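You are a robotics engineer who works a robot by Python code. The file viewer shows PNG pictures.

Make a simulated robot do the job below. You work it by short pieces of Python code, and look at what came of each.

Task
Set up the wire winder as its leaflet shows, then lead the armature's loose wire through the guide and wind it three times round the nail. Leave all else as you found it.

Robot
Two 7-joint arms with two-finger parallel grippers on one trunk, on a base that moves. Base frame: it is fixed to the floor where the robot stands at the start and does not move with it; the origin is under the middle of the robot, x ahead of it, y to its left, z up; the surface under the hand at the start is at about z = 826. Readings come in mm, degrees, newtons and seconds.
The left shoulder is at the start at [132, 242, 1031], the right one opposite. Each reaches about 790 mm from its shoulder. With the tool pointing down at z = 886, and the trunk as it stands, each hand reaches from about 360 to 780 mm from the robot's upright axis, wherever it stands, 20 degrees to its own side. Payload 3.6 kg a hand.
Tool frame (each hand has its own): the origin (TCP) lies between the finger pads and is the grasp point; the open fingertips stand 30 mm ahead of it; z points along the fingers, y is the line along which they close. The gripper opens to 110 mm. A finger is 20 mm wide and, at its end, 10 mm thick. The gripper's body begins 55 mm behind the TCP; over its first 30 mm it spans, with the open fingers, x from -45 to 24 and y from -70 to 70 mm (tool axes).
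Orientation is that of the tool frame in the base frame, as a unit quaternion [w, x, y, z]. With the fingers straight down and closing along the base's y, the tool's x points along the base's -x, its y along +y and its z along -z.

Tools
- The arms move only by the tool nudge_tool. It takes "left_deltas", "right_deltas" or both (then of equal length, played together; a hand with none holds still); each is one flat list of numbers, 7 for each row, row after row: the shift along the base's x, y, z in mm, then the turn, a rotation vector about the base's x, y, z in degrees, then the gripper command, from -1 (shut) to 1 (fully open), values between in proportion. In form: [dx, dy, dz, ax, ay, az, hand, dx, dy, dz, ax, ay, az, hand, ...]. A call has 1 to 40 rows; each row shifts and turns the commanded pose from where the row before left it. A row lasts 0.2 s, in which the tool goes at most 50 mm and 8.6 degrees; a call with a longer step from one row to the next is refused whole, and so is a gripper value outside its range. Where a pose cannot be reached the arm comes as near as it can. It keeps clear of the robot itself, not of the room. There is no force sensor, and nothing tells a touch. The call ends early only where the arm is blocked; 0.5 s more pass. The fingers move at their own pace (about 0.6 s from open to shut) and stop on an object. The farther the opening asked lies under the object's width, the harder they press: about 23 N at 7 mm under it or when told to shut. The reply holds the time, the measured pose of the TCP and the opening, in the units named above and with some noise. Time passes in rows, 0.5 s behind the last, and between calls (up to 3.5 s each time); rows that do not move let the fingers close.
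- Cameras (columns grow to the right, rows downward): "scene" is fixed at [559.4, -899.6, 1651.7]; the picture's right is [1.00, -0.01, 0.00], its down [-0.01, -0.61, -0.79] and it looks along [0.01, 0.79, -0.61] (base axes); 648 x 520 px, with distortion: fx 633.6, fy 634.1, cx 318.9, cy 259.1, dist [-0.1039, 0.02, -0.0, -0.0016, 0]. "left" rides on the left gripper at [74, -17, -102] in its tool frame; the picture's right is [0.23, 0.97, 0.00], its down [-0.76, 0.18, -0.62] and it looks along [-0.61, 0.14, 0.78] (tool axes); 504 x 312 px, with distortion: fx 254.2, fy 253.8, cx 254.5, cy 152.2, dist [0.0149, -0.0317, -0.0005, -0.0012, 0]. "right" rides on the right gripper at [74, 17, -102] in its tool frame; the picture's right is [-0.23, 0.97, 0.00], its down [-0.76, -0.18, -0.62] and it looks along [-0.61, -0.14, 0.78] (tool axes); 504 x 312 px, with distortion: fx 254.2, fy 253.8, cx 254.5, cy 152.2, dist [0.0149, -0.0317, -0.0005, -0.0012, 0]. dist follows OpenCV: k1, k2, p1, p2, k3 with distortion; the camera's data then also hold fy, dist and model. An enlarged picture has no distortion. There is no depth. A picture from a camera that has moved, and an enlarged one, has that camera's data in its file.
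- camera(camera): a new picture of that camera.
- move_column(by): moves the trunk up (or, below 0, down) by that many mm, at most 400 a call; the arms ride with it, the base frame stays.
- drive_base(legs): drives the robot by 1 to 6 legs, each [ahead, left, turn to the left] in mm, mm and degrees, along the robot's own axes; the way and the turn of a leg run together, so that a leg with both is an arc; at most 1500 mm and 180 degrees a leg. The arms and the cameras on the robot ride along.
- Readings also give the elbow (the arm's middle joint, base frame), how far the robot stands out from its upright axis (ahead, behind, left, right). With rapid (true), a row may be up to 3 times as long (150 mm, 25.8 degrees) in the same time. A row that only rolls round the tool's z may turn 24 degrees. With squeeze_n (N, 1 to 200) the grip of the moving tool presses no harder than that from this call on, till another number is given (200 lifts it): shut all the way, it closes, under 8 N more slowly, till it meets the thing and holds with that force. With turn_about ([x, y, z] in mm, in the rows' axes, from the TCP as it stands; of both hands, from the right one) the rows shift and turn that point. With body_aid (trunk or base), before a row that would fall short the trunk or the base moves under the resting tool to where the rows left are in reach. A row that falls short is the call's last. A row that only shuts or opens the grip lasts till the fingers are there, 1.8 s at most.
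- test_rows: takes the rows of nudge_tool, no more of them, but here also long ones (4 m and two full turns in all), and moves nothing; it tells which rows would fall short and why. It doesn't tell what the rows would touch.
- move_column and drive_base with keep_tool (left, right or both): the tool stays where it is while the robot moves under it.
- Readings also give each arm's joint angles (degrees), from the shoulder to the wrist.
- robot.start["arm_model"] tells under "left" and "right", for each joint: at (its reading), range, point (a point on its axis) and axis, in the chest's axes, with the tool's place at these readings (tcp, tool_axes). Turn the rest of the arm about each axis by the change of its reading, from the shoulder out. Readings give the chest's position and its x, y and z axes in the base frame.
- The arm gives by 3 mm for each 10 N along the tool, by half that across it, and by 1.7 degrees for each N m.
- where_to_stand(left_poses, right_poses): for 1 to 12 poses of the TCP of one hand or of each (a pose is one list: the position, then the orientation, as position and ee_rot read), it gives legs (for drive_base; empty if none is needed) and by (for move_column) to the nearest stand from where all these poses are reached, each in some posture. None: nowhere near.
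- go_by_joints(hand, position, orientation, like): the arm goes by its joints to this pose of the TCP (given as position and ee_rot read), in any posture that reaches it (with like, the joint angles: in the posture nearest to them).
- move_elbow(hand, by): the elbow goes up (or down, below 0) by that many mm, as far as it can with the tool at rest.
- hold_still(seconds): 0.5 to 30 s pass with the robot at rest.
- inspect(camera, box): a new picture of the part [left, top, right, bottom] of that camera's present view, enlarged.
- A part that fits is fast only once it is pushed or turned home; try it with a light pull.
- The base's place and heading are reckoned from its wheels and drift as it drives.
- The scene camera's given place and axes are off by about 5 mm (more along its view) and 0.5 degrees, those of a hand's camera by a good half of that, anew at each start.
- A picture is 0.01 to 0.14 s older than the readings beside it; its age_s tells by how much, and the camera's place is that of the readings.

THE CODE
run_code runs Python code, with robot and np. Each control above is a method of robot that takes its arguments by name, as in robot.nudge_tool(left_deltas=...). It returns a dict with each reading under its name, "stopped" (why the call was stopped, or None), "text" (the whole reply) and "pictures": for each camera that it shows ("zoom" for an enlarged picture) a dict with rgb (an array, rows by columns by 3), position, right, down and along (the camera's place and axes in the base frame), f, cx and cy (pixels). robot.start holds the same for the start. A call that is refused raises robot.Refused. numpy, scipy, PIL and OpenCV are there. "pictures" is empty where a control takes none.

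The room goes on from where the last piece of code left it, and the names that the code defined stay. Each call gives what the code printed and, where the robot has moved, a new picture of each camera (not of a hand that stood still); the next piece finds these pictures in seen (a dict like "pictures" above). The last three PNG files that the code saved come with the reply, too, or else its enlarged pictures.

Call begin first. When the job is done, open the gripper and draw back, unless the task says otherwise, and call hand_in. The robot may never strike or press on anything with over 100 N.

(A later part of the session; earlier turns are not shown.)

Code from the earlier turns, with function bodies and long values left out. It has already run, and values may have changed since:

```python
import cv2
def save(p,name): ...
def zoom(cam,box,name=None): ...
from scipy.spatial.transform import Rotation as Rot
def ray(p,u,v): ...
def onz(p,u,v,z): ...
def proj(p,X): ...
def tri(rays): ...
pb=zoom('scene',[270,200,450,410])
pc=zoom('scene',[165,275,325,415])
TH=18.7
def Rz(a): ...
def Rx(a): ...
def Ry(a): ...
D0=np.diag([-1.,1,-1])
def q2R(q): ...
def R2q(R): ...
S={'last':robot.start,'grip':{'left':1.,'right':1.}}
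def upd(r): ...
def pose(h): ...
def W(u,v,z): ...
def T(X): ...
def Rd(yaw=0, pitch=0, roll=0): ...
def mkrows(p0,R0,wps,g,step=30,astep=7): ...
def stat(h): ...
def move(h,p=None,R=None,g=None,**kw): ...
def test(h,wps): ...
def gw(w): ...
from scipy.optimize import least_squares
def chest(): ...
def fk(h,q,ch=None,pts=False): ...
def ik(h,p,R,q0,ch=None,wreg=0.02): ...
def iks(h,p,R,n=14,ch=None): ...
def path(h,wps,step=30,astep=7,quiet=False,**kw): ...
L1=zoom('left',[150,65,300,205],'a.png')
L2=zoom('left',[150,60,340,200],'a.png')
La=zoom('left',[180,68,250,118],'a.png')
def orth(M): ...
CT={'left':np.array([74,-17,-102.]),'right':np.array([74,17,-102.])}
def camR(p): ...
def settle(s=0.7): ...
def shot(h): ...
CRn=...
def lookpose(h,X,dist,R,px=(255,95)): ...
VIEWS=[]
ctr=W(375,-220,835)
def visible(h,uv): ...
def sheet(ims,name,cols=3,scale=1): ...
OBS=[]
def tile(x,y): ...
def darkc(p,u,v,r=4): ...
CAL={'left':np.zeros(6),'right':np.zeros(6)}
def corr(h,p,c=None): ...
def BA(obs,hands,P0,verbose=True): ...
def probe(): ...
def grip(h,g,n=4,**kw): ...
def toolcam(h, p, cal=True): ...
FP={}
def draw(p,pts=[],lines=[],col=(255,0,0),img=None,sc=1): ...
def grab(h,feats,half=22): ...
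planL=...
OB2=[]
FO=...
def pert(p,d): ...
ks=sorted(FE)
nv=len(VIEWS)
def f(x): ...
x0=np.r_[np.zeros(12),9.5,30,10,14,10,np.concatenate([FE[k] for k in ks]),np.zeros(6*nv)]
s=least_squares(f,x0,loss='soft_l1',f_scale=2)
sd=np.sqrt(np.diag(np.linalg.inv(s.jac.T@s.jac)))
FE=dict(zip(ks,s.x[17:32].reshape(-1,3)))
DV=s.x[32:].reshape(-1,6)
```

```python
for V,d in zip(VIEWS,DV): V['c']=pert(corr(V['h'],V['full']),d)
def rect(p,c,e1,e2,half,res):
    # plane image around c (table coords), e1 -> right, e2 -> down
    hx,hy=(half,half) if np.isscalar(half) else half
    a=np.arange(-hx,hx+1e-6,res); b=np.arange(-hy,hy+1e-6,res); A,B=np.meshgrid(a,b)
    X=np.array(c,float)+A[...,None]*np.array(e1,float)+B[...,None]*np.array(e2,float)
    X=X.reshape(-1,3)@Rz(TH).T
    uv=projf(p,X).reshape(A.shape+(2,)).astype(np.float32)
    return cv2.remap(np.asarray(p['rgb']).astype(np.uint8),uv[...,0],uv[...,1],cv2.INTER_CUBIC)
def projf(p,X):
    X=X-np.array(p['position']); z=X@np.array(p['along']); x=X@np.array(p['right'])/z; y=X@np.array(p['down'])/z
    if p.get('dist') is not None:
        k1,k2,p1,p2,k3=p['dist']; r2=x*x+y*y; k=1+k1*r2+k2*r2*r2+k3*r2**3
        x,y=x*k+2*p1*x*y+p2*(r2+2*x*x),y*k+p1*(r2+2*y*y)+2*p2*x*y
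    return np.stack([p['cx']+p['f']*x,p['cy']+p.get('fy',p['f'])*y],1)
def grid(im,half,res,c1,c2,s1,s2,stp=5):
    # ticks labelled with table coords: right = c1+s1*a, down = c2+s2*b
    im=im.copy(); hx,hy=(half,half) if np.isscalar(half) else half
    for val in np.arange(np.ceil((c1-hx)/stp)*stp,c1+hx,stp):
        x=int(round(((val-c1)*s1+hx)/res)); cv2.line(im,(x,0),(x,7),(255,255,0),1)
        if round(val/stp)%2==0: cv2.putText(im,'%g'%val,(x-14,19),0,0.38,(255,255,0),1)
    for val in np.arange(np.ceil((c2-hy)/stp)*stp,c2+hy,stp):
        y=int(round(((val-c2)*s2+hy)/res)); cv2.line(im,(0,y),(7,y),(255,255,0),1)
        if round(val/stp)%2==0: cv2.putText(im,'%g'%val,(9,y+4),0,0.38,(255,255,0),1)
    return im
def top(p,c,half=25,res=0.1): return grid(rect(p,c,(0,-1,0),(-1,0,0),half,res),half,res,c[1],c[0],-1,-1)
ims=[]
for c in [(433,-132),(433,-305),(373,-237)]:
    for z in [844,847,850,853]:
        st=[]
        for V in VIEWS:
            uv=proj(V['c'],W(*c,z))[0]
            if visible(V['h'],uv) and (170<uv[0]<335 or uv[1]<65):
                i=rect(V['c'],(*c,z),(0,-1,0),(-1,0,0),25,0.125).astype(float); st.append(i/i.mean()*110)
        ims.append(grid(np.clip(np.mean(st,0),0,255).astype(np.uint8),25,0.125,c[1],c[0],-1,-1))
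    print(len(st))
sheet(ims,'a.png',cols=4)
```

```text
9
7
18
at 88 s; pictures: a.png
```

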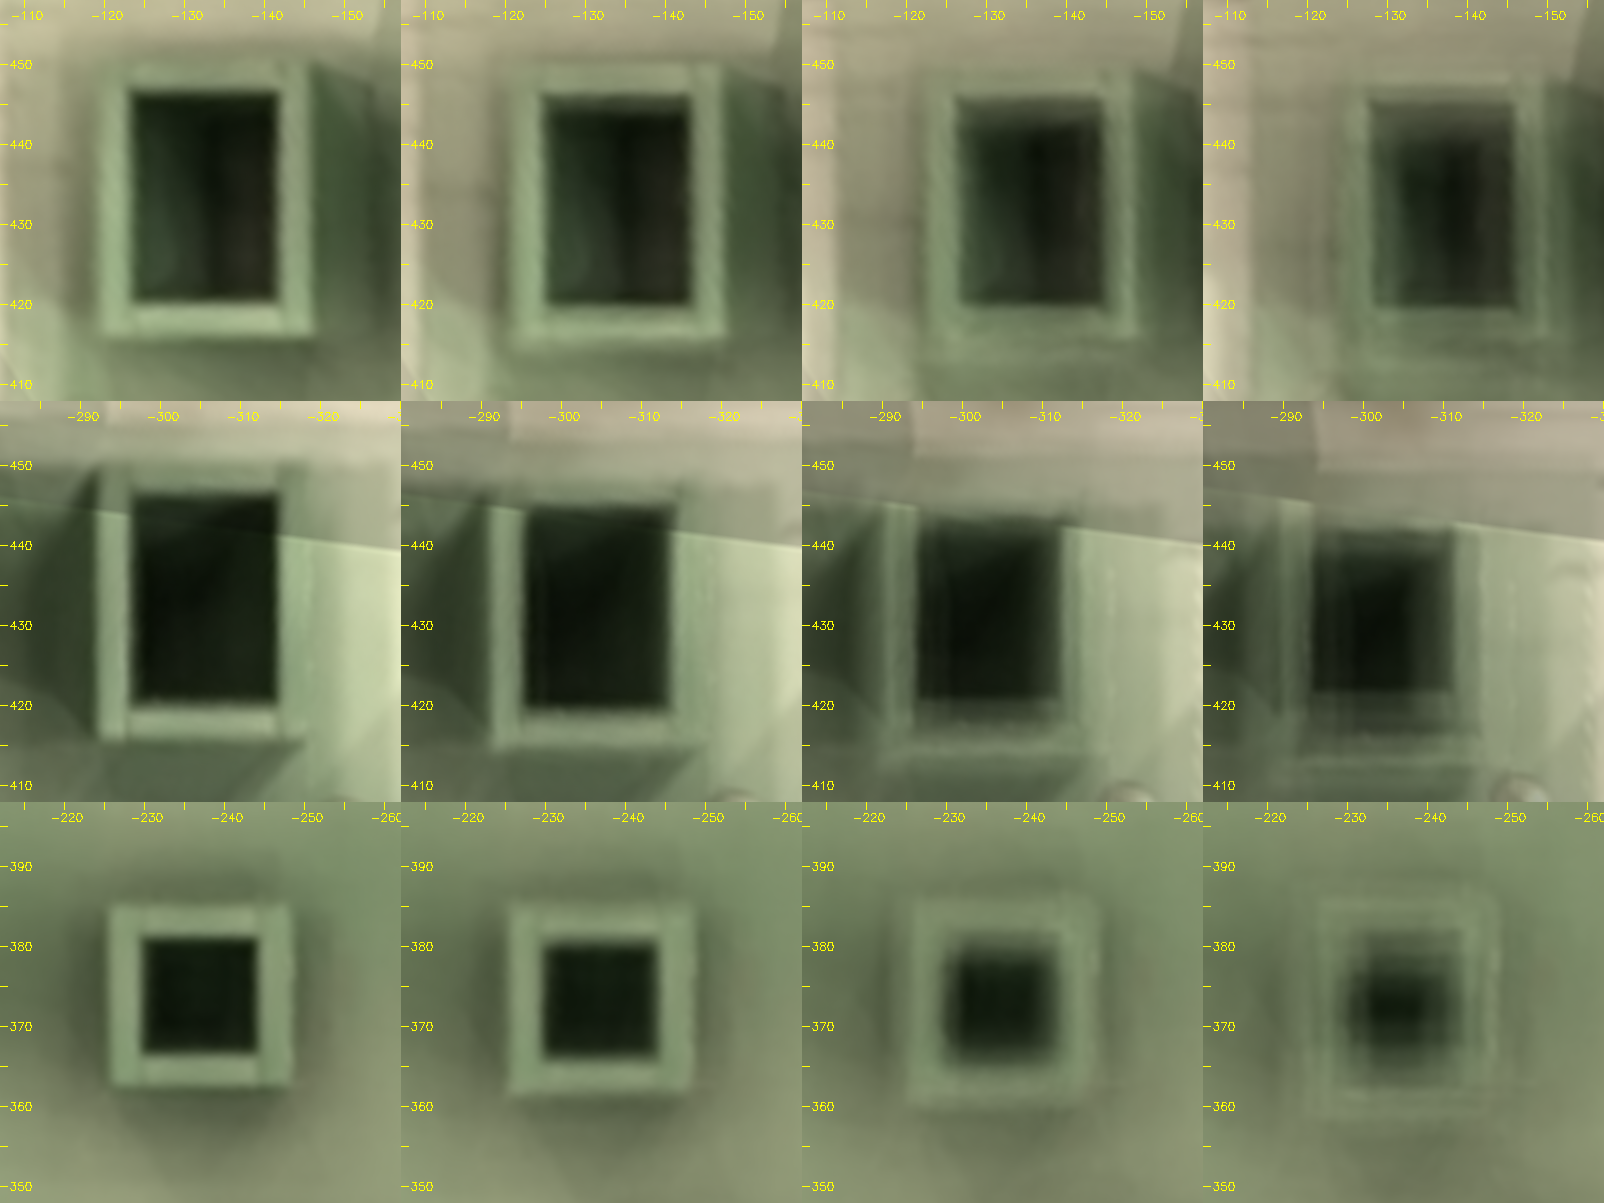

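```python
SK1=np.array([433.4,-132.6,844]);SK2=np.array([433.4,-305.5,844]);SKG=np.array([373.8,-237.0,844]);SP=T(FE['S'])
sobs=[(pc,FE['A'],(95.5,129.5)),(pc,FE['B'],(297,84.5)),(pc,FE['C'],(414.5,390)),(pc,FE['D'],(184,451)),(pc,FE['S'],(204,293))]
def fs(c): return np.r_[np.concatenate([(proj(corr('scene',p,c),X)[0]-uv)/0.7 for p,X,uv in sobs]),c[:3]/np.array([6,6,10]),c[3:]/0.6]
s=least_squares(fs,np.zeros(6)); CAL['scene']=s.x; print(s.x,s.fun)
cL=lambda p:corr('left',p); cR=lambda p:corr('right',p); cS=lambda p:corr('scene',p)
def tr(*a):
    X,e=tri([ray(p,*uv) for p,uv in a]); return T(X),np.round(e,2)
print('ring',tr((cL(L1),(275,247)),(cL(L2),(302,245)),(cS(pb),(277,76))))
print('nail hole',tr((cL(L1),(178,192)),(cL(L2),(174,177)),(cS(pb),(303,153))))
print('p2 corner',tr((cL(L1),(140,146)),(cL(L2),(143,103))),tr((cL(L1),(140,146)),(cL(La),(135,239))))
o,d=ray(cS(pb),303,38); o=T(o);d=T(d); print('nail top',o+d*(-113-o[1])/d[1])
```

```text
[-7.    6.83  6.21 -0.08  0.22 -0.17] [ 0.25 -0.44  0.4  -0.39 -0.09 -0.88 -0.1  -0.85 -0.45  2.57 -1.17  1.14  0.62 -0.13  0.36 -0.28]
ring (array([636.69, -49.33, 893.54]), array([0.7 , 0.5 , 1.04]))
nail hole (array([ 635.76, -113.49,  859.95]), array([0.76, 0.73, 1.25]))
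p2 corner (array([ 571.75, -127.46,  906.91]), array([0.1, 0.1])) (array([ 571.77, -127.45,  906.91]), array([0.08, 0.08]))
nail top [ 630.54 -113.    972.5 ]
at 88 s; pictures: none, as the robot has not moved
```

```python
PT=dict(p1=(556,-53,885),p2=(557,-120,885),g=(636,-50,875),n=(636,-113,900),c1=(555,-182,845),c2=(633,-184,845),d=(558,-247,840),a1=(643,-250,850),a2=(643,-380,850),am=(640,-320,850),co=(563,-353,826))
TV=[]
def grabparts(h,keys,halfmm=32):
    p=shot(h); V={'h':h,'full':corr(h,p),'z':{}}
    for k in keys:
        X=W(*PT[k]); uv=proj(V['full'],X)[0]; dep=(X-p['position'])@p['along']
        if dep>0 and visible(h,uv):
            half=halfmm*254/dep*(1.5 if k in('n','am','co') else 1); u,v=uv
            V['z'][k]=corr(h,zoom(h,[max(0,u-half*1.3),max(0,v-half),min(504,u+half*1.3),min(312,v+half)]))
    TV.append(V); return V
for X,y in [((540,-75,980),0),((560,-190,1025),0),((590,-130,1025),-45),((585,-60,1020),-90),((570,-170,1020),-90)]:
    move('left',W(*X),Rd(y)); settle(1.0); V=grabparts('left',['p1','p2','g','n','c1','c2','d']); print(list(V['z']))
sheet([V['full']['rgb'] for V in TV],'a.png')
ims=[]
for k,c in [('p1',(556,-53,907)),('p2',(557,-120,907))]:
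    ims+=[top(V['z'][k],c,20,0.125) for V in TV if k in V['z']]
sheet(ims,'b.png',cols=5)
```

```text
left T [539.61 -75.7  979.7 ] zax [-0.  0. -1.] yax [0. 1. 0.] w 110.1 j [133.8, 26.3, -102.6, 86.3, 148.9, -110.9, 93.8] t 89.0
['p1', 'p2', 'g', 'n', 'c1', 'c2', 'd']
MISS [-0.7   1.85 -0.7 ] | ["left joints allow a turn about the tool's z of: [300.0, -80.0]", 'trunk travel left (down, up): [-149.0, 614.0]']
left T [ 559.3  -188.15 1024.3 ] zax [ 0.  0. -1.] yax [0. 1. 0.] w 110.1 j [135.8, 3.2, -101.8, 60.1, 158.4, -117.6, 95.2] t 91.5
['p1', 'p2', 'g', 'n', 'c1', 'c2', 'd']
MISS [ 0.24 -2.01  1.2 ] | ["left joints allow a turn about the tool's z of: [250.0, -130.0]", 'trunk travel left (down, up): [-149.0, 614.0]']
left T [ 590.24 -132.01 1026.2 ] zax [ 0.   -0.01 -1.  ] yax [ 0.71  0.71 -0.  ] w 110.1 j [128.0, 9.5, -89.0, 57.6, 152.0, -130.3, 52.7] t 94.4
['p2', 'g', 'n', 'c1', 'c2', 'd']
MISS [ 0.58  0.62 -2.3 ] | ["left joints allow a turn about the tool's z of: [200.0, -190.0]", 'trunk travel left (down, up): [-149.0, 614.0]']
left T [ 585.58  -59.38 1017.7 ] zax [ 0.    0.01 -1.  ] yax [ 1.   -0.01  0.  ] w 110.1 j [122.3, 21.2, -78.8, 68.7, 151.7, -141.7, 15.1] t 97.2
['p1', 'p2', 'g', 'n', 'c1', 'c2', 'd']
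left T [ 569.54 -169.76 1021.1 ] zax [ 0.  0. -1.] yax [ 1. -0.  0.] w 110.1 j [124.5, 5.6, -80.7, 59.7, 150.8, -137.0, 18.9] t 99.4
['n', 'c1', 'c2', 'd']
at 100 s; pictures: scene, left, a.png, b.png
```

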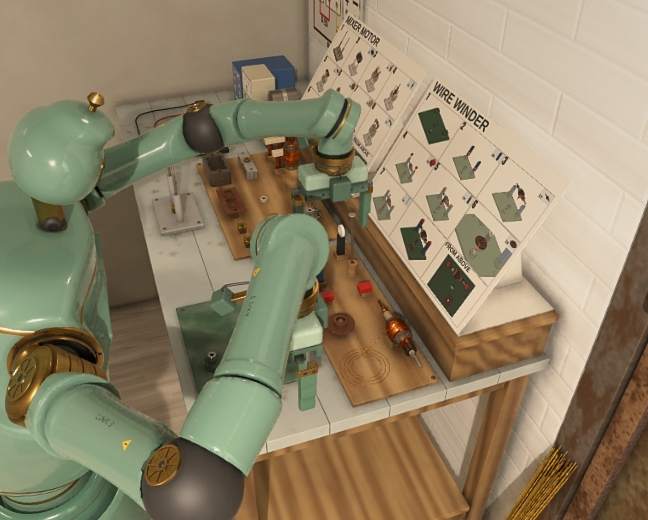

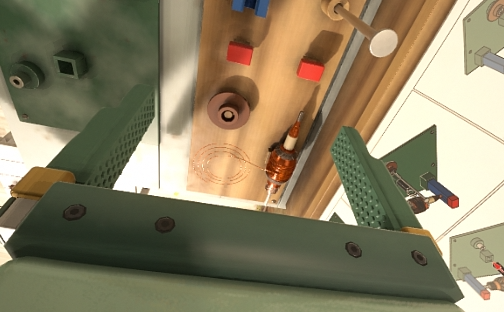

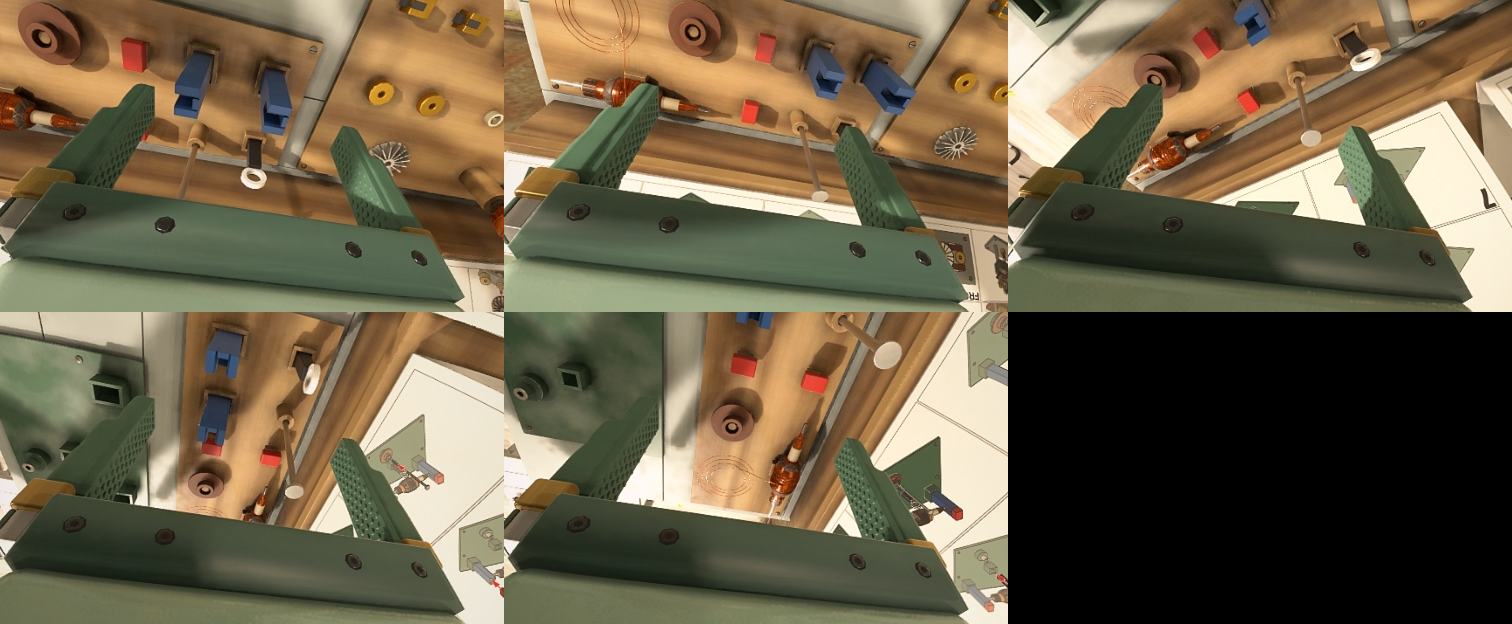

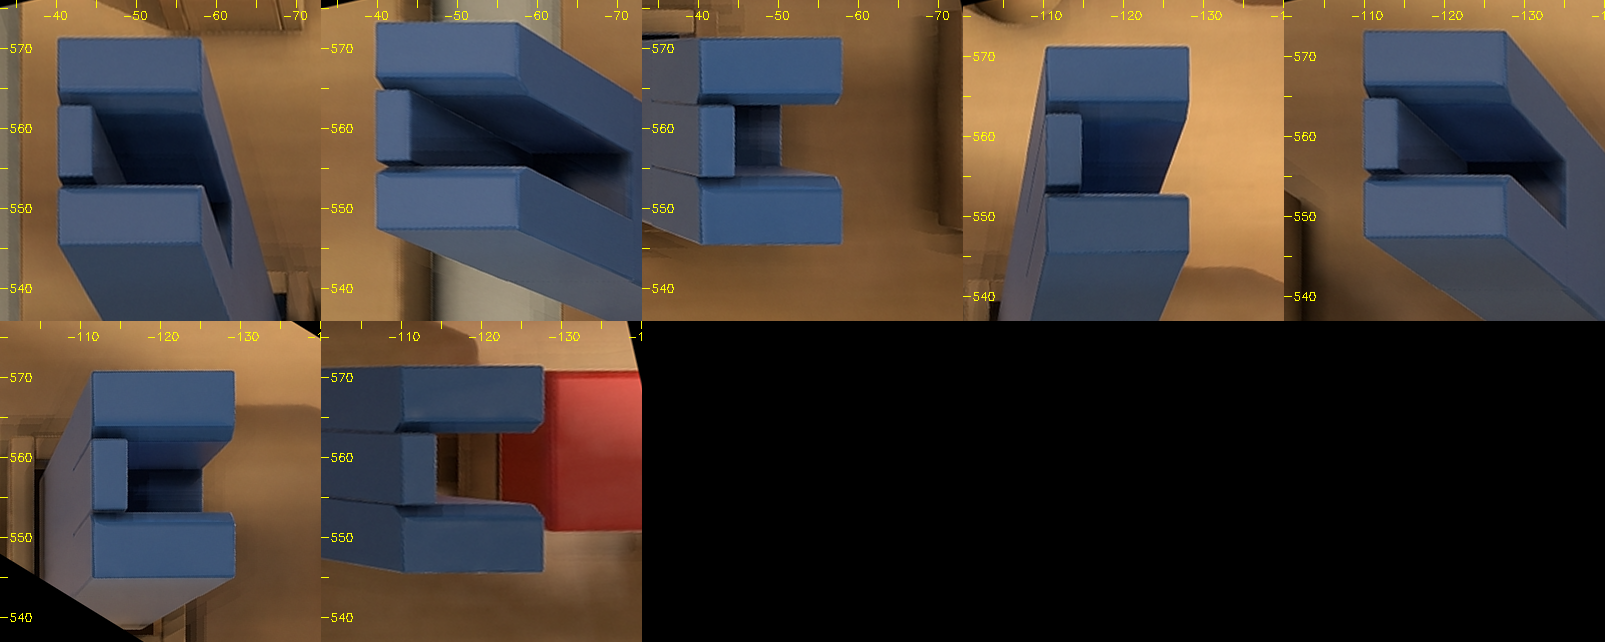

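```python
def rel(h,du=0,dv=0,dz=0,rot=(0,0,0),n=1,g=None,wait=0,**kw):
    if g is not None: S['grip'][h]=g
    g=S['grip'][h]; d=W(du,dv,dz)/n; a=W(*rot)/n
    r=upd(robot.nudge_tool(**{h+'_deltas':[float(x) for x in list(d)+list(a)+[g]]*n+[0,0,0,0,0,0,float(g)]*wait},**kw))
    if r['stopped']: print('STOPPED',r['stopped'])
    return r
test('right',[(W(200,-640,1000),Rd(-50))])
move('right',W(200,-640,1000),Rd(-50))
path('left',[(W(555,-100,1020),Rd(-45)),(W(558.6,-49.1,1000),Rd(0),gw(44)),(W(558.6,-49.1,950),Rd(0))]); settle(1)
def zc(h,X,halfmm=25,asp=1.5):
    p=corr(h,shot(h)); X=W(*X); u,v=proj(p,X)[0]; half=halfmm*p['f']/((X-p['position'])@p['along']); Hh,Ww=p['rgb'].shape[:2]
    return corr(h,zoom(h,[max(0,u-half*asp),max(0,v-half),min(Ww,u+half*asp),min(Hh,v+half)]))
def tp(h,p):
    # tool pose from a corrected picture
    Rc=camR(p)@Rot.from_rotvec(np.radians(CAL[h][3:])).as_matrix().T; R=Rc@CRn[h].T
    return p['position']-Rc@CAL[h][:3]-R@CT[h],R
z=zc('left',(558.6,-49.1,907)); t,R=tp('left',z); print(T(t),Rot.from_matrix(Rz(-TH)@R@D0).as_rotvec()*57.3)
sheet([z['rgb'],top(z,(558.6,-49.1,907),20,0.125)],'a.png')
```

```text
every row is in reach
MISS [ 0.54  1.39 -2.1 ] | ["right joints allow a turn about the tool's z of: [350.0, -10.0]", 'trunk travel left (down, up): [-149.0, 614.0]']
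right T [ 200.54 -638.61  997.9 ] zax [-0.   -0.01 -1.  ] yax [ 0.77  0.64 -0.01] w 109.5 j [100.6, 123.0, -46.0, 137.0, -116.3, 145.3, -166.7] t 103.8
MISS [ 0.18  0.38 -2.5 ] | ["left joints allow a turn about the tool's z of: [300.0, -110.0]", 'trunk travel left (down, up): [-149.0, 614.0]']
left T [558.78 -48.72 947.5 ] zax [-0.  0. -1.] yax [-0.  1.  0.] w 43.7 j [131.6, 28.5, -105.4, 85.0, 144.9, -107.2, 88.1] t 107.4
[556.03 -50.1  949.89] [0.04 0.1  0.12]
at 108 s; pictures: scene, right, left, a.png
```

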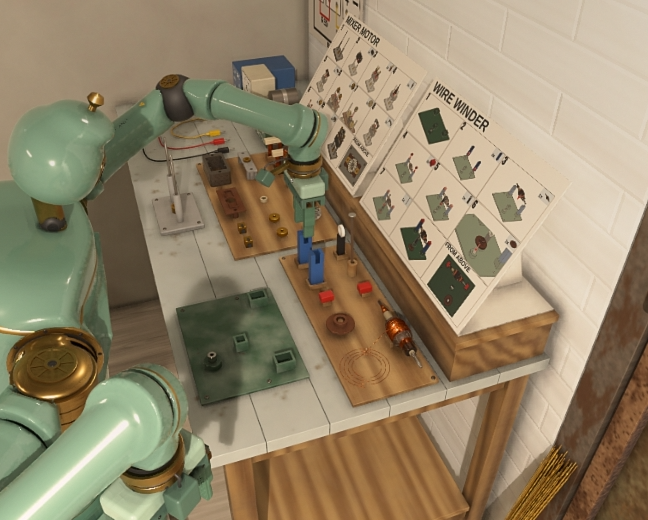

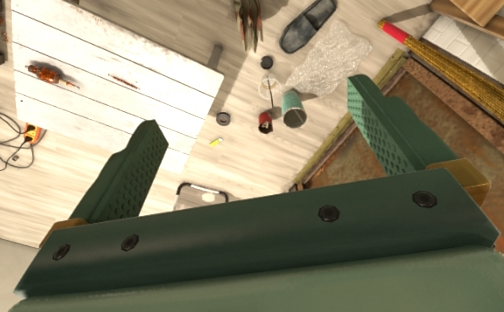

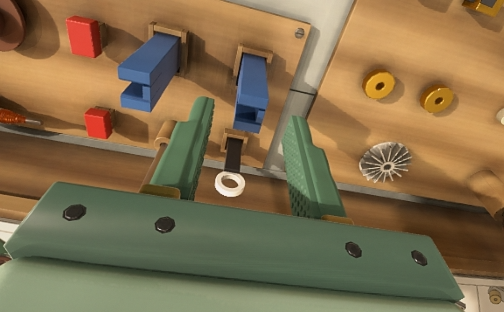

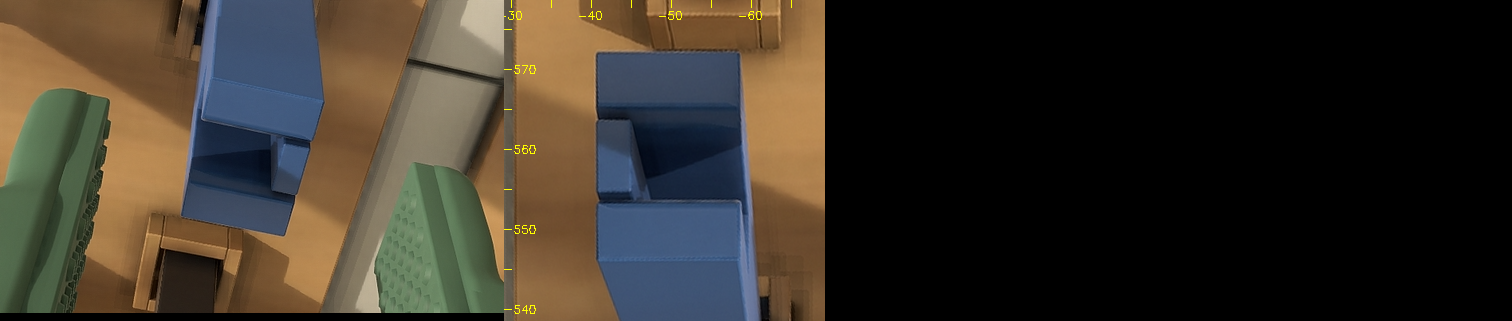

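```python
stat('left'); settle(0.5); stat('left'); z=cL(shot('left')); print(T(tp('left',z)[0]))
rel('left',3,0.4,0,wait=2); stat('left'); z=cL(shot('left')); print(T(tp('left',z)[0]))
settle(1); stat('left'); z=zc('left',(558.6,-49.1,907)); print(T(tp('left',z)[0])); i1=top(z,(558.6,-49.1,907),20,0.125)
rel('left',0,0,-45,n=4,wait=2); stat('left'); settle(1); stat('left'); z=zc('left',(558.6,-49.1,895)); print(T(tp('left',z)[0]))
sheet([i1,top(z,(558.6,-49.1,907),20,0.125),z['rgb']],'a.png')
```

```text
left T [558.65 -48.79 948.  ] zax [-0.  0. -1.] yax [-0.  1.  0.] w 43.7 j [131.6, 28.5, -105.3, 85.0, 144.9, -107.3, 88.1] t 108.4
left T [558.62 -48.88 947.9 ] zax [-0.  0. -1.] yax [-0.  1.  0.] w 43.7 j [131.6, 28.5, -105.3, 85.0, 144.9, -107.3, 88.1] t 108.9
[556.02 -50.1  949.88]
left T [560.58 -49.33 948.1 ] zax [-0.  0. -1.] yax [-0.  1.  0.] w 43.7 j [131.4, 28.1, -105.3, 84.0, 144.9, -107.5, 87.6] t 109.7
[560.98 -49.95 948.41]
left T [560.58 -49.33 948.2 ] zax [-0.  0. -1.] yax [-0.  1.  0.] w 43.7 j [131.4, 28.1, -105.3, 84.0, 144.9, -107.4, 87.6] t 110.7
[560.93 -49.92 948.55]
left T [562.13 -48.49 904.7 ] zax [-0.  0. -1.] yax [-0.  1.  0.] w 43.7 j [126.5, 28.9, -105.5, 86.5, 138.3, -102.4, 87.0] t 112.0
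left T [562.26 -48.42 904.8 ] zax [-0.  0. -1.] yax [-0.  1.  0.] w 43.7 j [126.5, 29.0, -105.5, 86.5, 138.3, -102.4, 87.0] t 113.0
[560.11 -49.54 905.13]
at 113 s; pictures: scene, left, a.png
```

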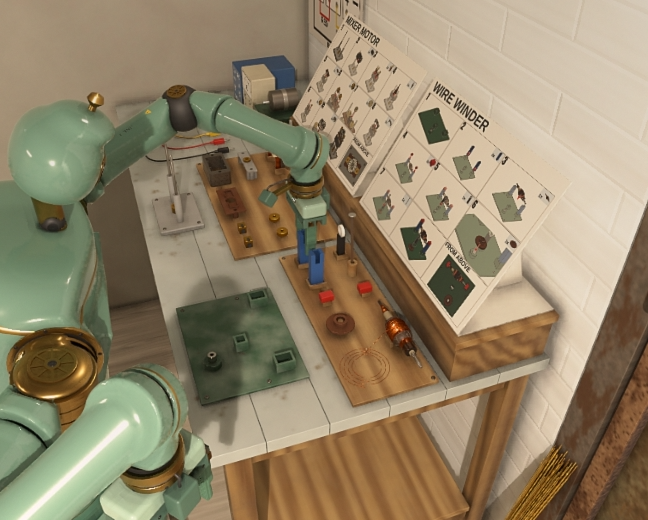

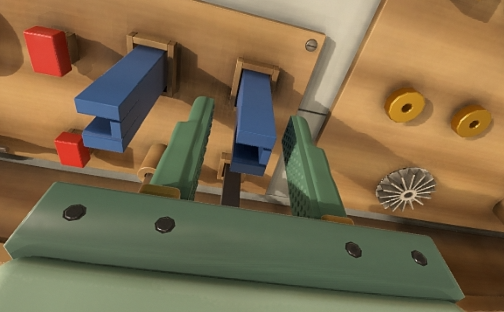

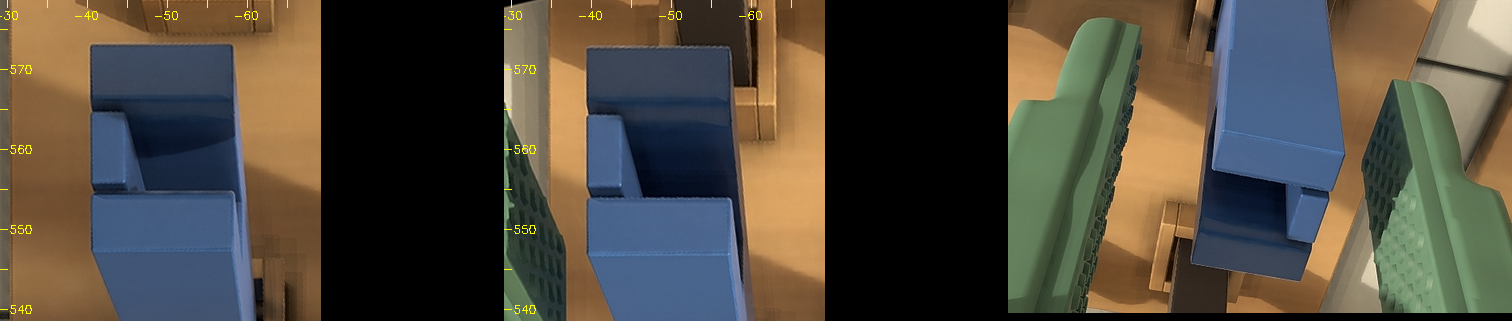

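```python
rel('left',0,1.1,0); print(grip('left',-1,n=3)); stat('left')
za=zc('left',(558.6,-49.1,870),45)
rel('left',0,0,12,n=3); rel('left',0,0,38,n=3,wait=2); stat('left')
zb=zc('left',(558.6,-49.1,915),45); zs=zc('scene',(558.6,-49.1,900),70,1.25)
sheet([za['rgb'],zb['rgb'],zs['rgb']],'a.png')
```

```text
17.6
left T [562.1  -47.32 904.6 ] zax [-0.  0. -1.] yax [-0.  1.  0.] w 17.6 j [126.5, 29.2, -105.5, 86.4, 138.4, -102.5, 86.8] t 114.6
left T [562.01 -46.97 954.3 ] zax [-0.  0. -1.] yax [-0.  1.  0.] w 17.6 j [132.0, 28.2, -105.1, 83.7, 145.8, -108.3, 87.7] t 116.8
at 117 s; pictures: scene, left, a.png
```

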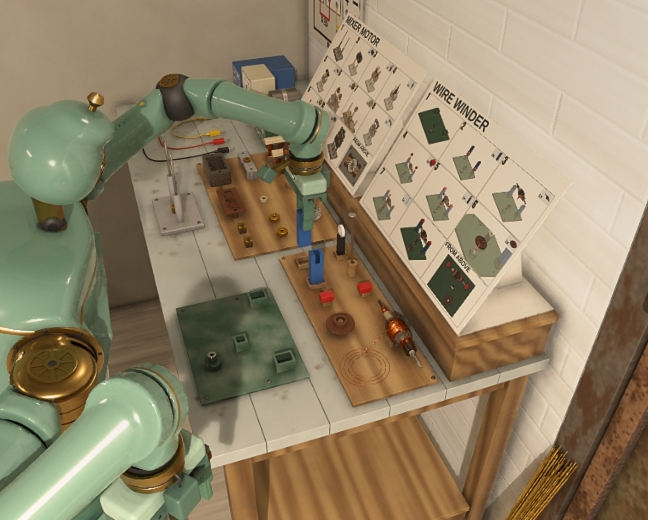

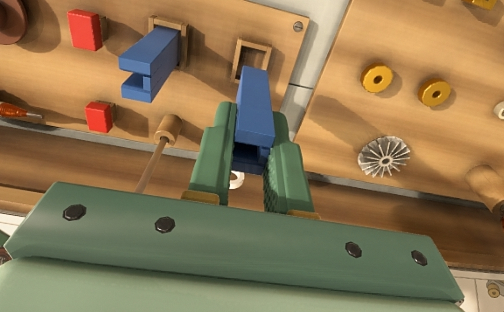

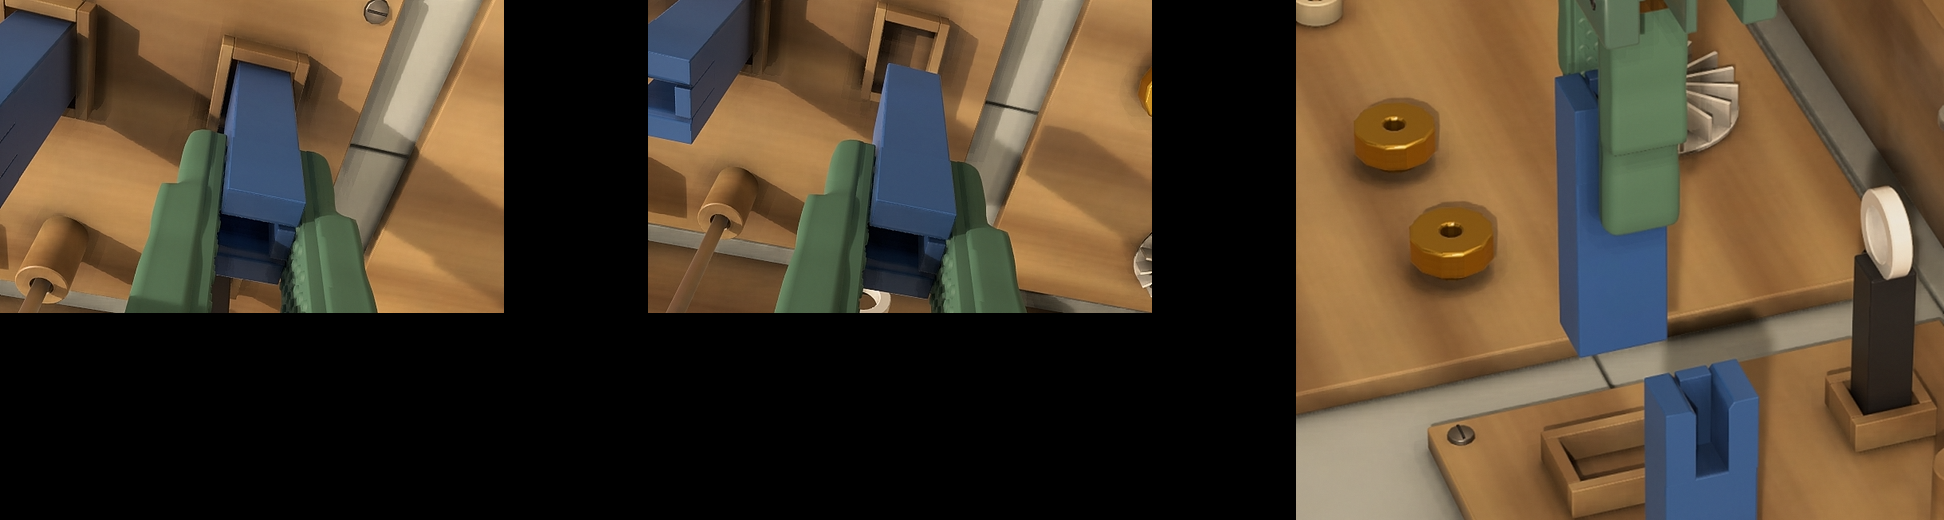

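```python
def onplane(p,uv,ax,val):
    o,d=ray(p,*uv); return o+d*(val-o[ax])/d[ax]
def tc(h,p):
    q=dict(p); q['position']=CT[h].copy(); q['right'],q['down'],q['along']=CRn[h].T; return corr(h,q)
q=tc('left',zb)
for uv in [(241,65),(290,73),(229,195),(306,213)]: print(onplane(q,uv,0,12.8))
path('left',[(W(500,-80,960),Rd(0)),(W(433.4,-132.6,945),Rd(0))]); settle(1)
z=zc('left',SK1+[-5,0,10],28); zs=zc('scene',SK1+[0,0,30],70,1.25)
sheet([z['rgb'],zs['rgb']],'a.png',cols=2)
```

```text
[12.8  -8.14 80.09]
[12.8   8.81 83.17]
[12.8  -8.27  1.43]
[12.8   9.2   0.26]
left T [ 434.01 -132.86  944.6 ] zax [-0.  0. -1.] yax [-0.  1.  0.] w 17.6 j [138.4, 23.8, -104.5, 109.4, 144.9, -96.1, 109.3] t 118.5
at 119 s; pictures: scene, left, a.png
```

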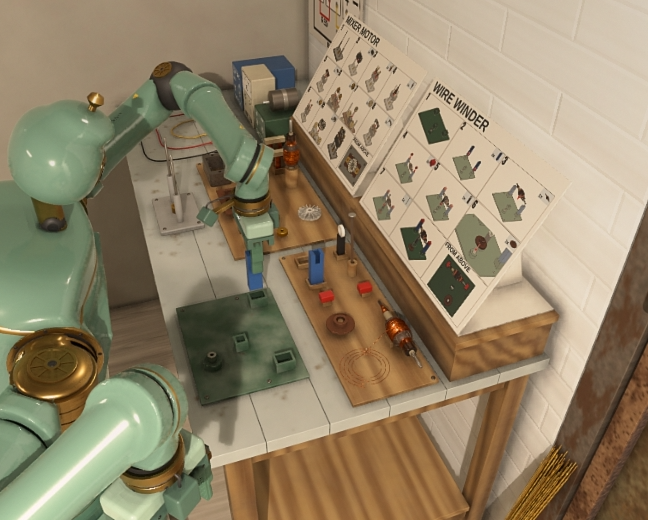

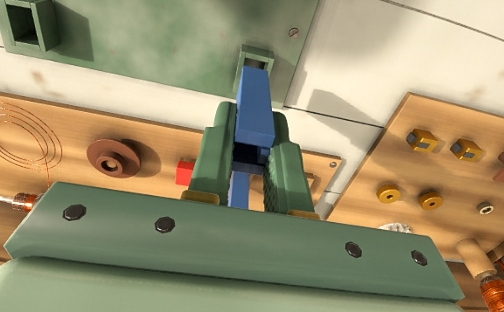

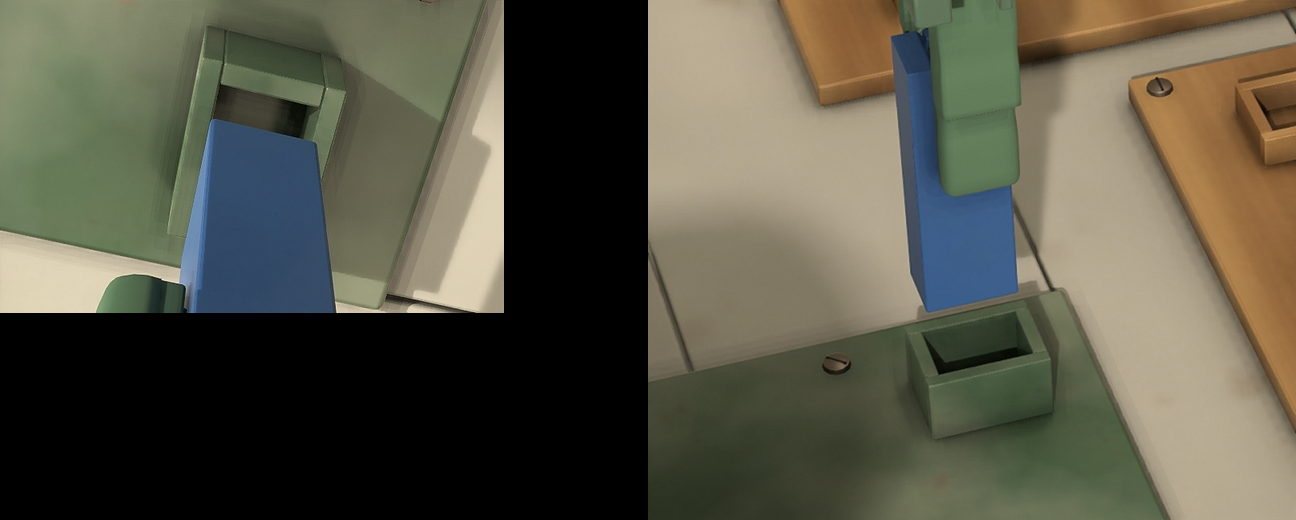

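```python
rel('left',0,0,-15,n=2,wait=2); settle(0.5); stat('left')
def two(h,X,hm=16,hs=30,name='a.png'):
    z=zc(h,X,hm); zs=zc('scene',X,hs,1.25)
    sheet([cv2.resize(z['rgb'],None,fx=1.66,fy=1.66,interpolation=cv2.INTER_CUBIC),zs['rgb']],name,cols=2); return z,zs
z,zs=two('left',SK1+[-8,0,2])
```

```text
left T [ 434.42 -134.48  929.8 ] zax [ 0. -0. -1.] yax [-0.  1. -0.] w 17.6 j [136.7, 24.0, -105.1, 110.7, 141.6, -94.2, 109.8] t 120.9
at 121 s; pictures: scene, left, a.png
```

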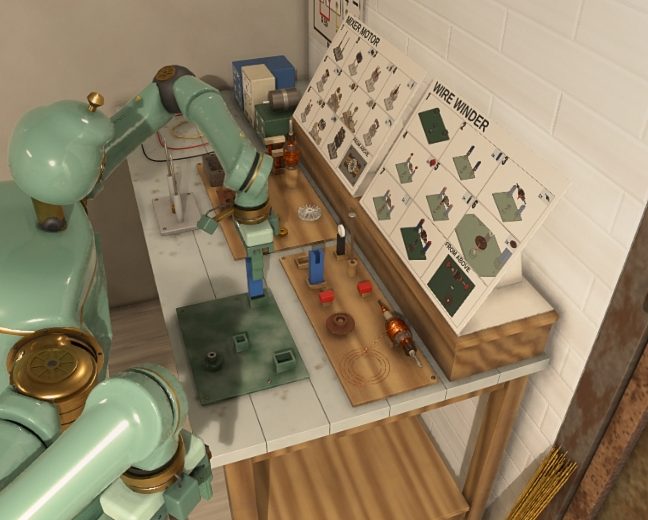

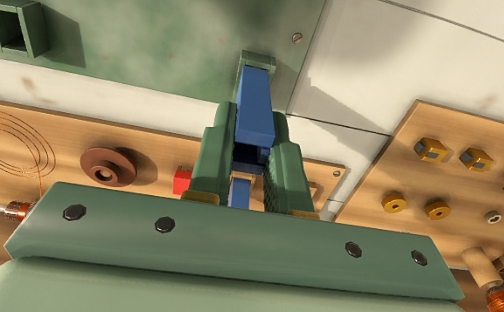

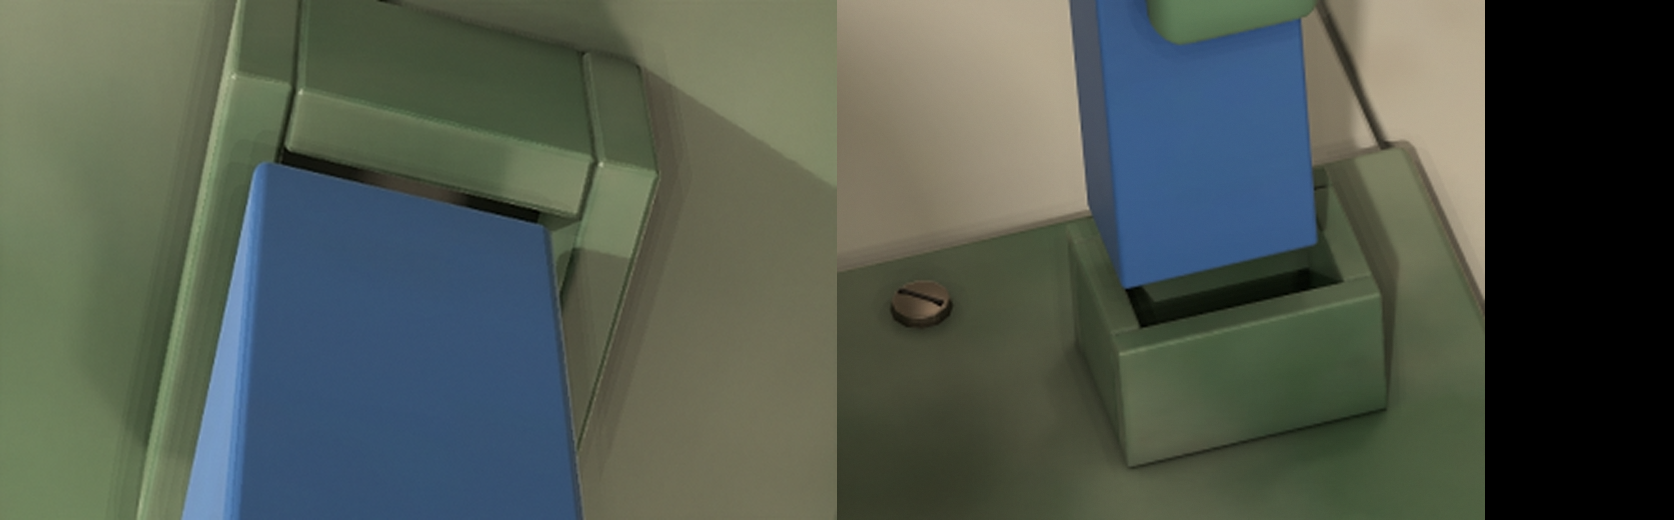

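```python
def offs(items):
    # items: (picture, target point in table coords, px of target, px of part)
    A=[];b=[]
    for p,X,a,c in items:
        X=np.array(X,float); J=np.array([(proj(p,W(*(X+e)))[0]-proj(p,W(*X))[0]) for e in np.eye(3)]).T
        s=np.linalg.norm(J,2); w=min(s/10,1.0)/s
        A.append(J*w); b.append((np.array(c,float)-a)*w)
    A=np.vstack(A);b=np.concatenate(b); x=np.linalg.lstsq(A,b,rcond=None)[0]; return x,(A@x-b)
k=1/1.66
print(offs([(z,SK1+[-13.3,-9.3,0],np.array([286,150])*k,np.array([254,164])*k),(zs,SK1+[-13.3,-9.3,0],(302,330),(287,289))]))
print(offs([(z,SK1+[-13.3,0,0],np.array([433.5,185.5])*k,np.array([401,195])*k),(zs,SK1+[0,-9.3,0],(404,306.5),(384,266))]))
print(np.linalg.norm(onz(z,286*k,150*k,844)-onz(z,581*k,221*k,844)),np.linalg.norm(onz(z,254*k,164*k,849)-onz(z,548*k,226*k,849)))
print(np.linalg.norm(onz(zs,302,330,844)-onz(zs,506,283,844)),np.linalg.norm(onz(zs,287,289,849)-onz(zs,481,243,849)))
```

```text
(array([-2.02, -2.19,  9.33]), array([-0.  ,  0.04, -0.04,  0.03]))
(array([-2.71, -2.84, 10.14]), array([ 0.01, -0.1 ,  0.1 , -0.06]))
18.594731604216804 17.922115078073276
26.907855342223577 25.625831628745562
at 121 s; pictures: none, as the robot has not moved
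```

```python
rel('left',2.7,2.8,-6,n=2,wait=2); settle(0.5); stat('left')
z,zs=two('left',SK1+[-8,0,2])
```

```text
left T [ 435.99 -130.47  924.5 ] zax [ 0.01 -0.   -1.  ] yax [-0.  1. -0.] w 17.6 j [136.0, 24.5, -105.5, 110.9, 140.5, -93.8, 109.4] t 122.2
at 122 s; pictures: scene, left, a.png
```

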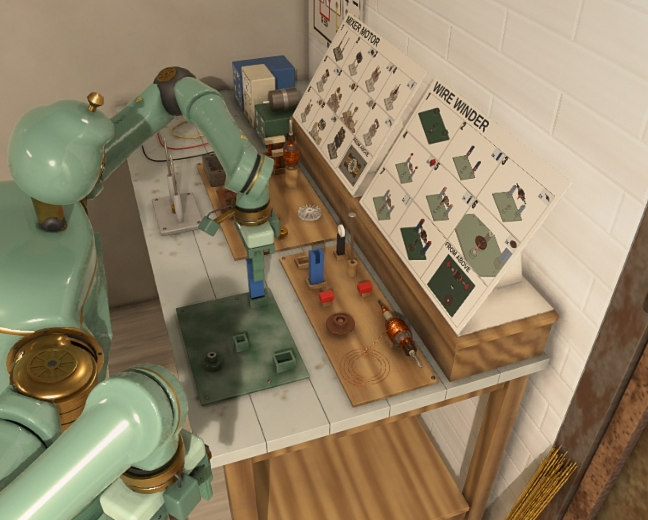

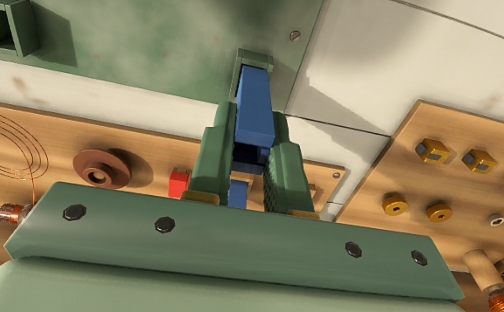

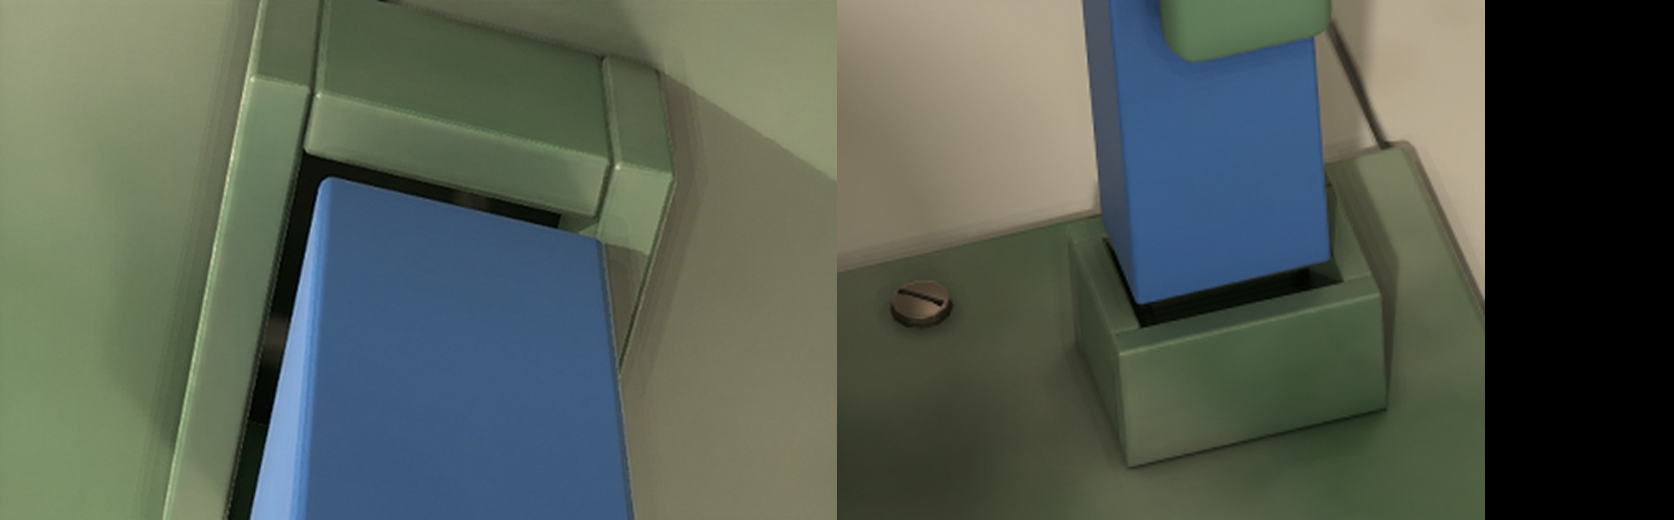

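```python
print(offs([(z,SK1+[-13.3,-9.3,0],np.array([304,154])*k,np.array([320,176])*k),(zs,SK1+[-13.3,-9.3,0],(302,330),(301,306))]))
print(offs([(z,SK1+[-13.3,0,0],np.array([451,188])*k,np.array([463,208])*k),(zs,SK1+[0,-9.3,0],(404,306.5),(397.5,283))]))
```

```text
(array([0.18, 1.14, 2.92]), array([-0.01,  0.12, -0.13,  0.08]))
(array([-0.34,  0.7 ,  3.6 ]), array([ 0.01, -0.09,  0.09, -0.06]))
at 122 s; pictures: none, as the robot has not moved
```

```python
rel('left',0.5,-0.7,0,wait=1); rel('left',0,0,-7,n=4,wait=1); stat('left')
z,zs=two('left',SK1+[-8,0,2])
```

```text
left T [ 436.58 -132.15  917.2 ] zax [ 0. -0. -1.] yax [-0.  1. -0.] w 17.6 j [135.1, 24.2, -105.8, 111.0, 139.3, -93.1, 109.5] t 123.8
at 124 s; pictures: scene, left, a.png
```

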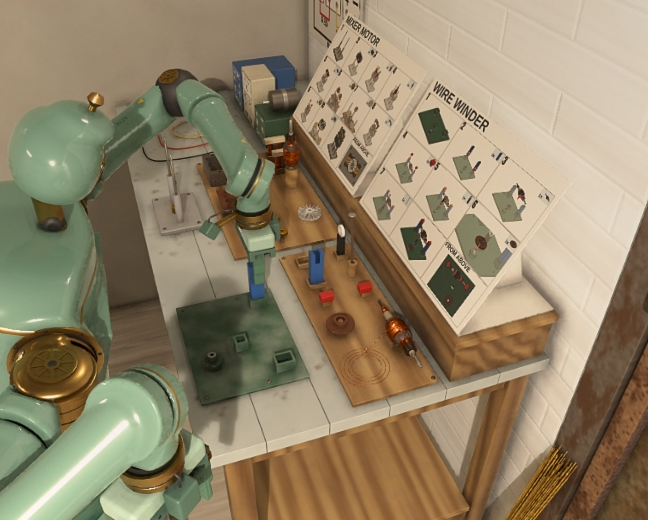

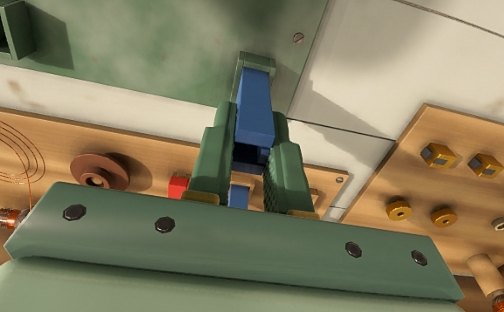

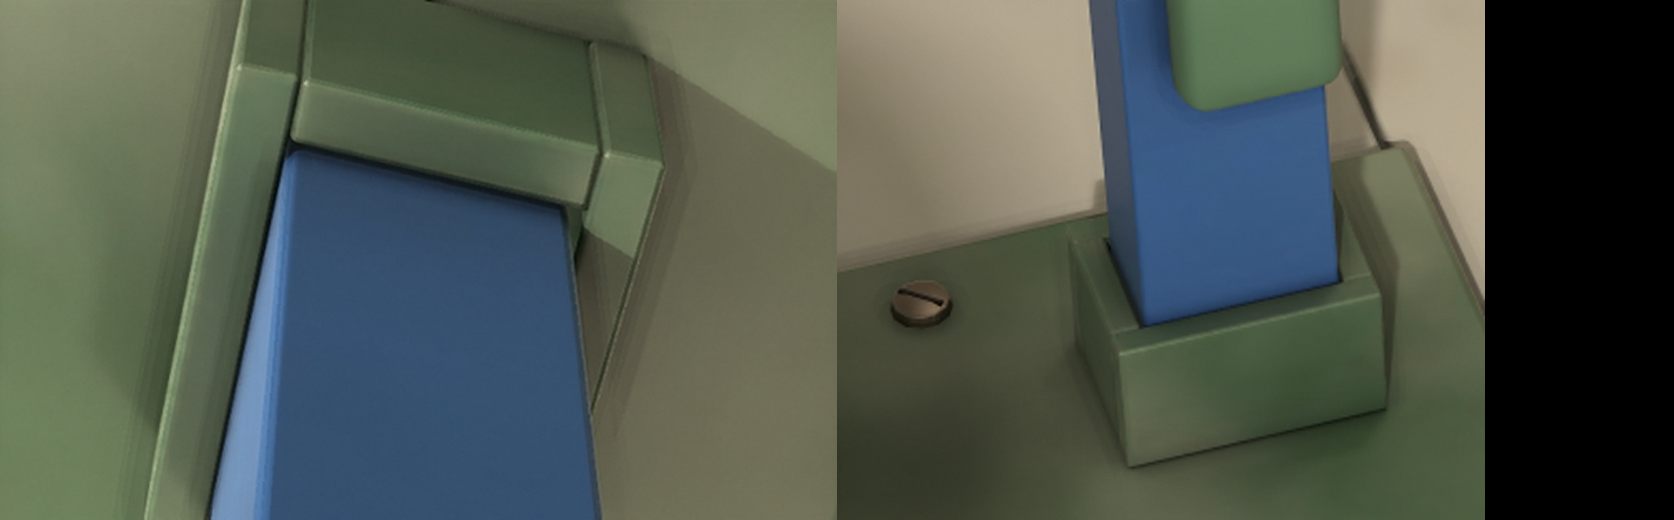

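```python
def posttop(h): 
    q=tc(h,shot(h)); u,v=proj(q,np.array([5,0,15.]))[0]; return corr(h,zoom(h,[u-64,v-50,u+64,v+50]))
a0=posttop('left'); zs0=zc('scene',SK1+[0,0,35],50,1.25)
rel('left',0,0,-8,n=4,wait=1); stat('left')
a1=posttop('left'); zs1=zc('scene',SK1+[0,0,35],50,1.25)
sheet([a0['rgb'],a1['rgb'],zs0['rgb'],zs1['rgb']],'a.png',cols=2)
```

```text
left T [ 435.91 -132.24  908.5 ] zax [ 0. -0. -1.] yax [-0.  1. -0.] w 17.6 j [134.2, 24.2, -106.1, 111.4, 137.8, -92.3, 109.6] t 125.1
at 125 s; pictures: scene, left, a.png
```

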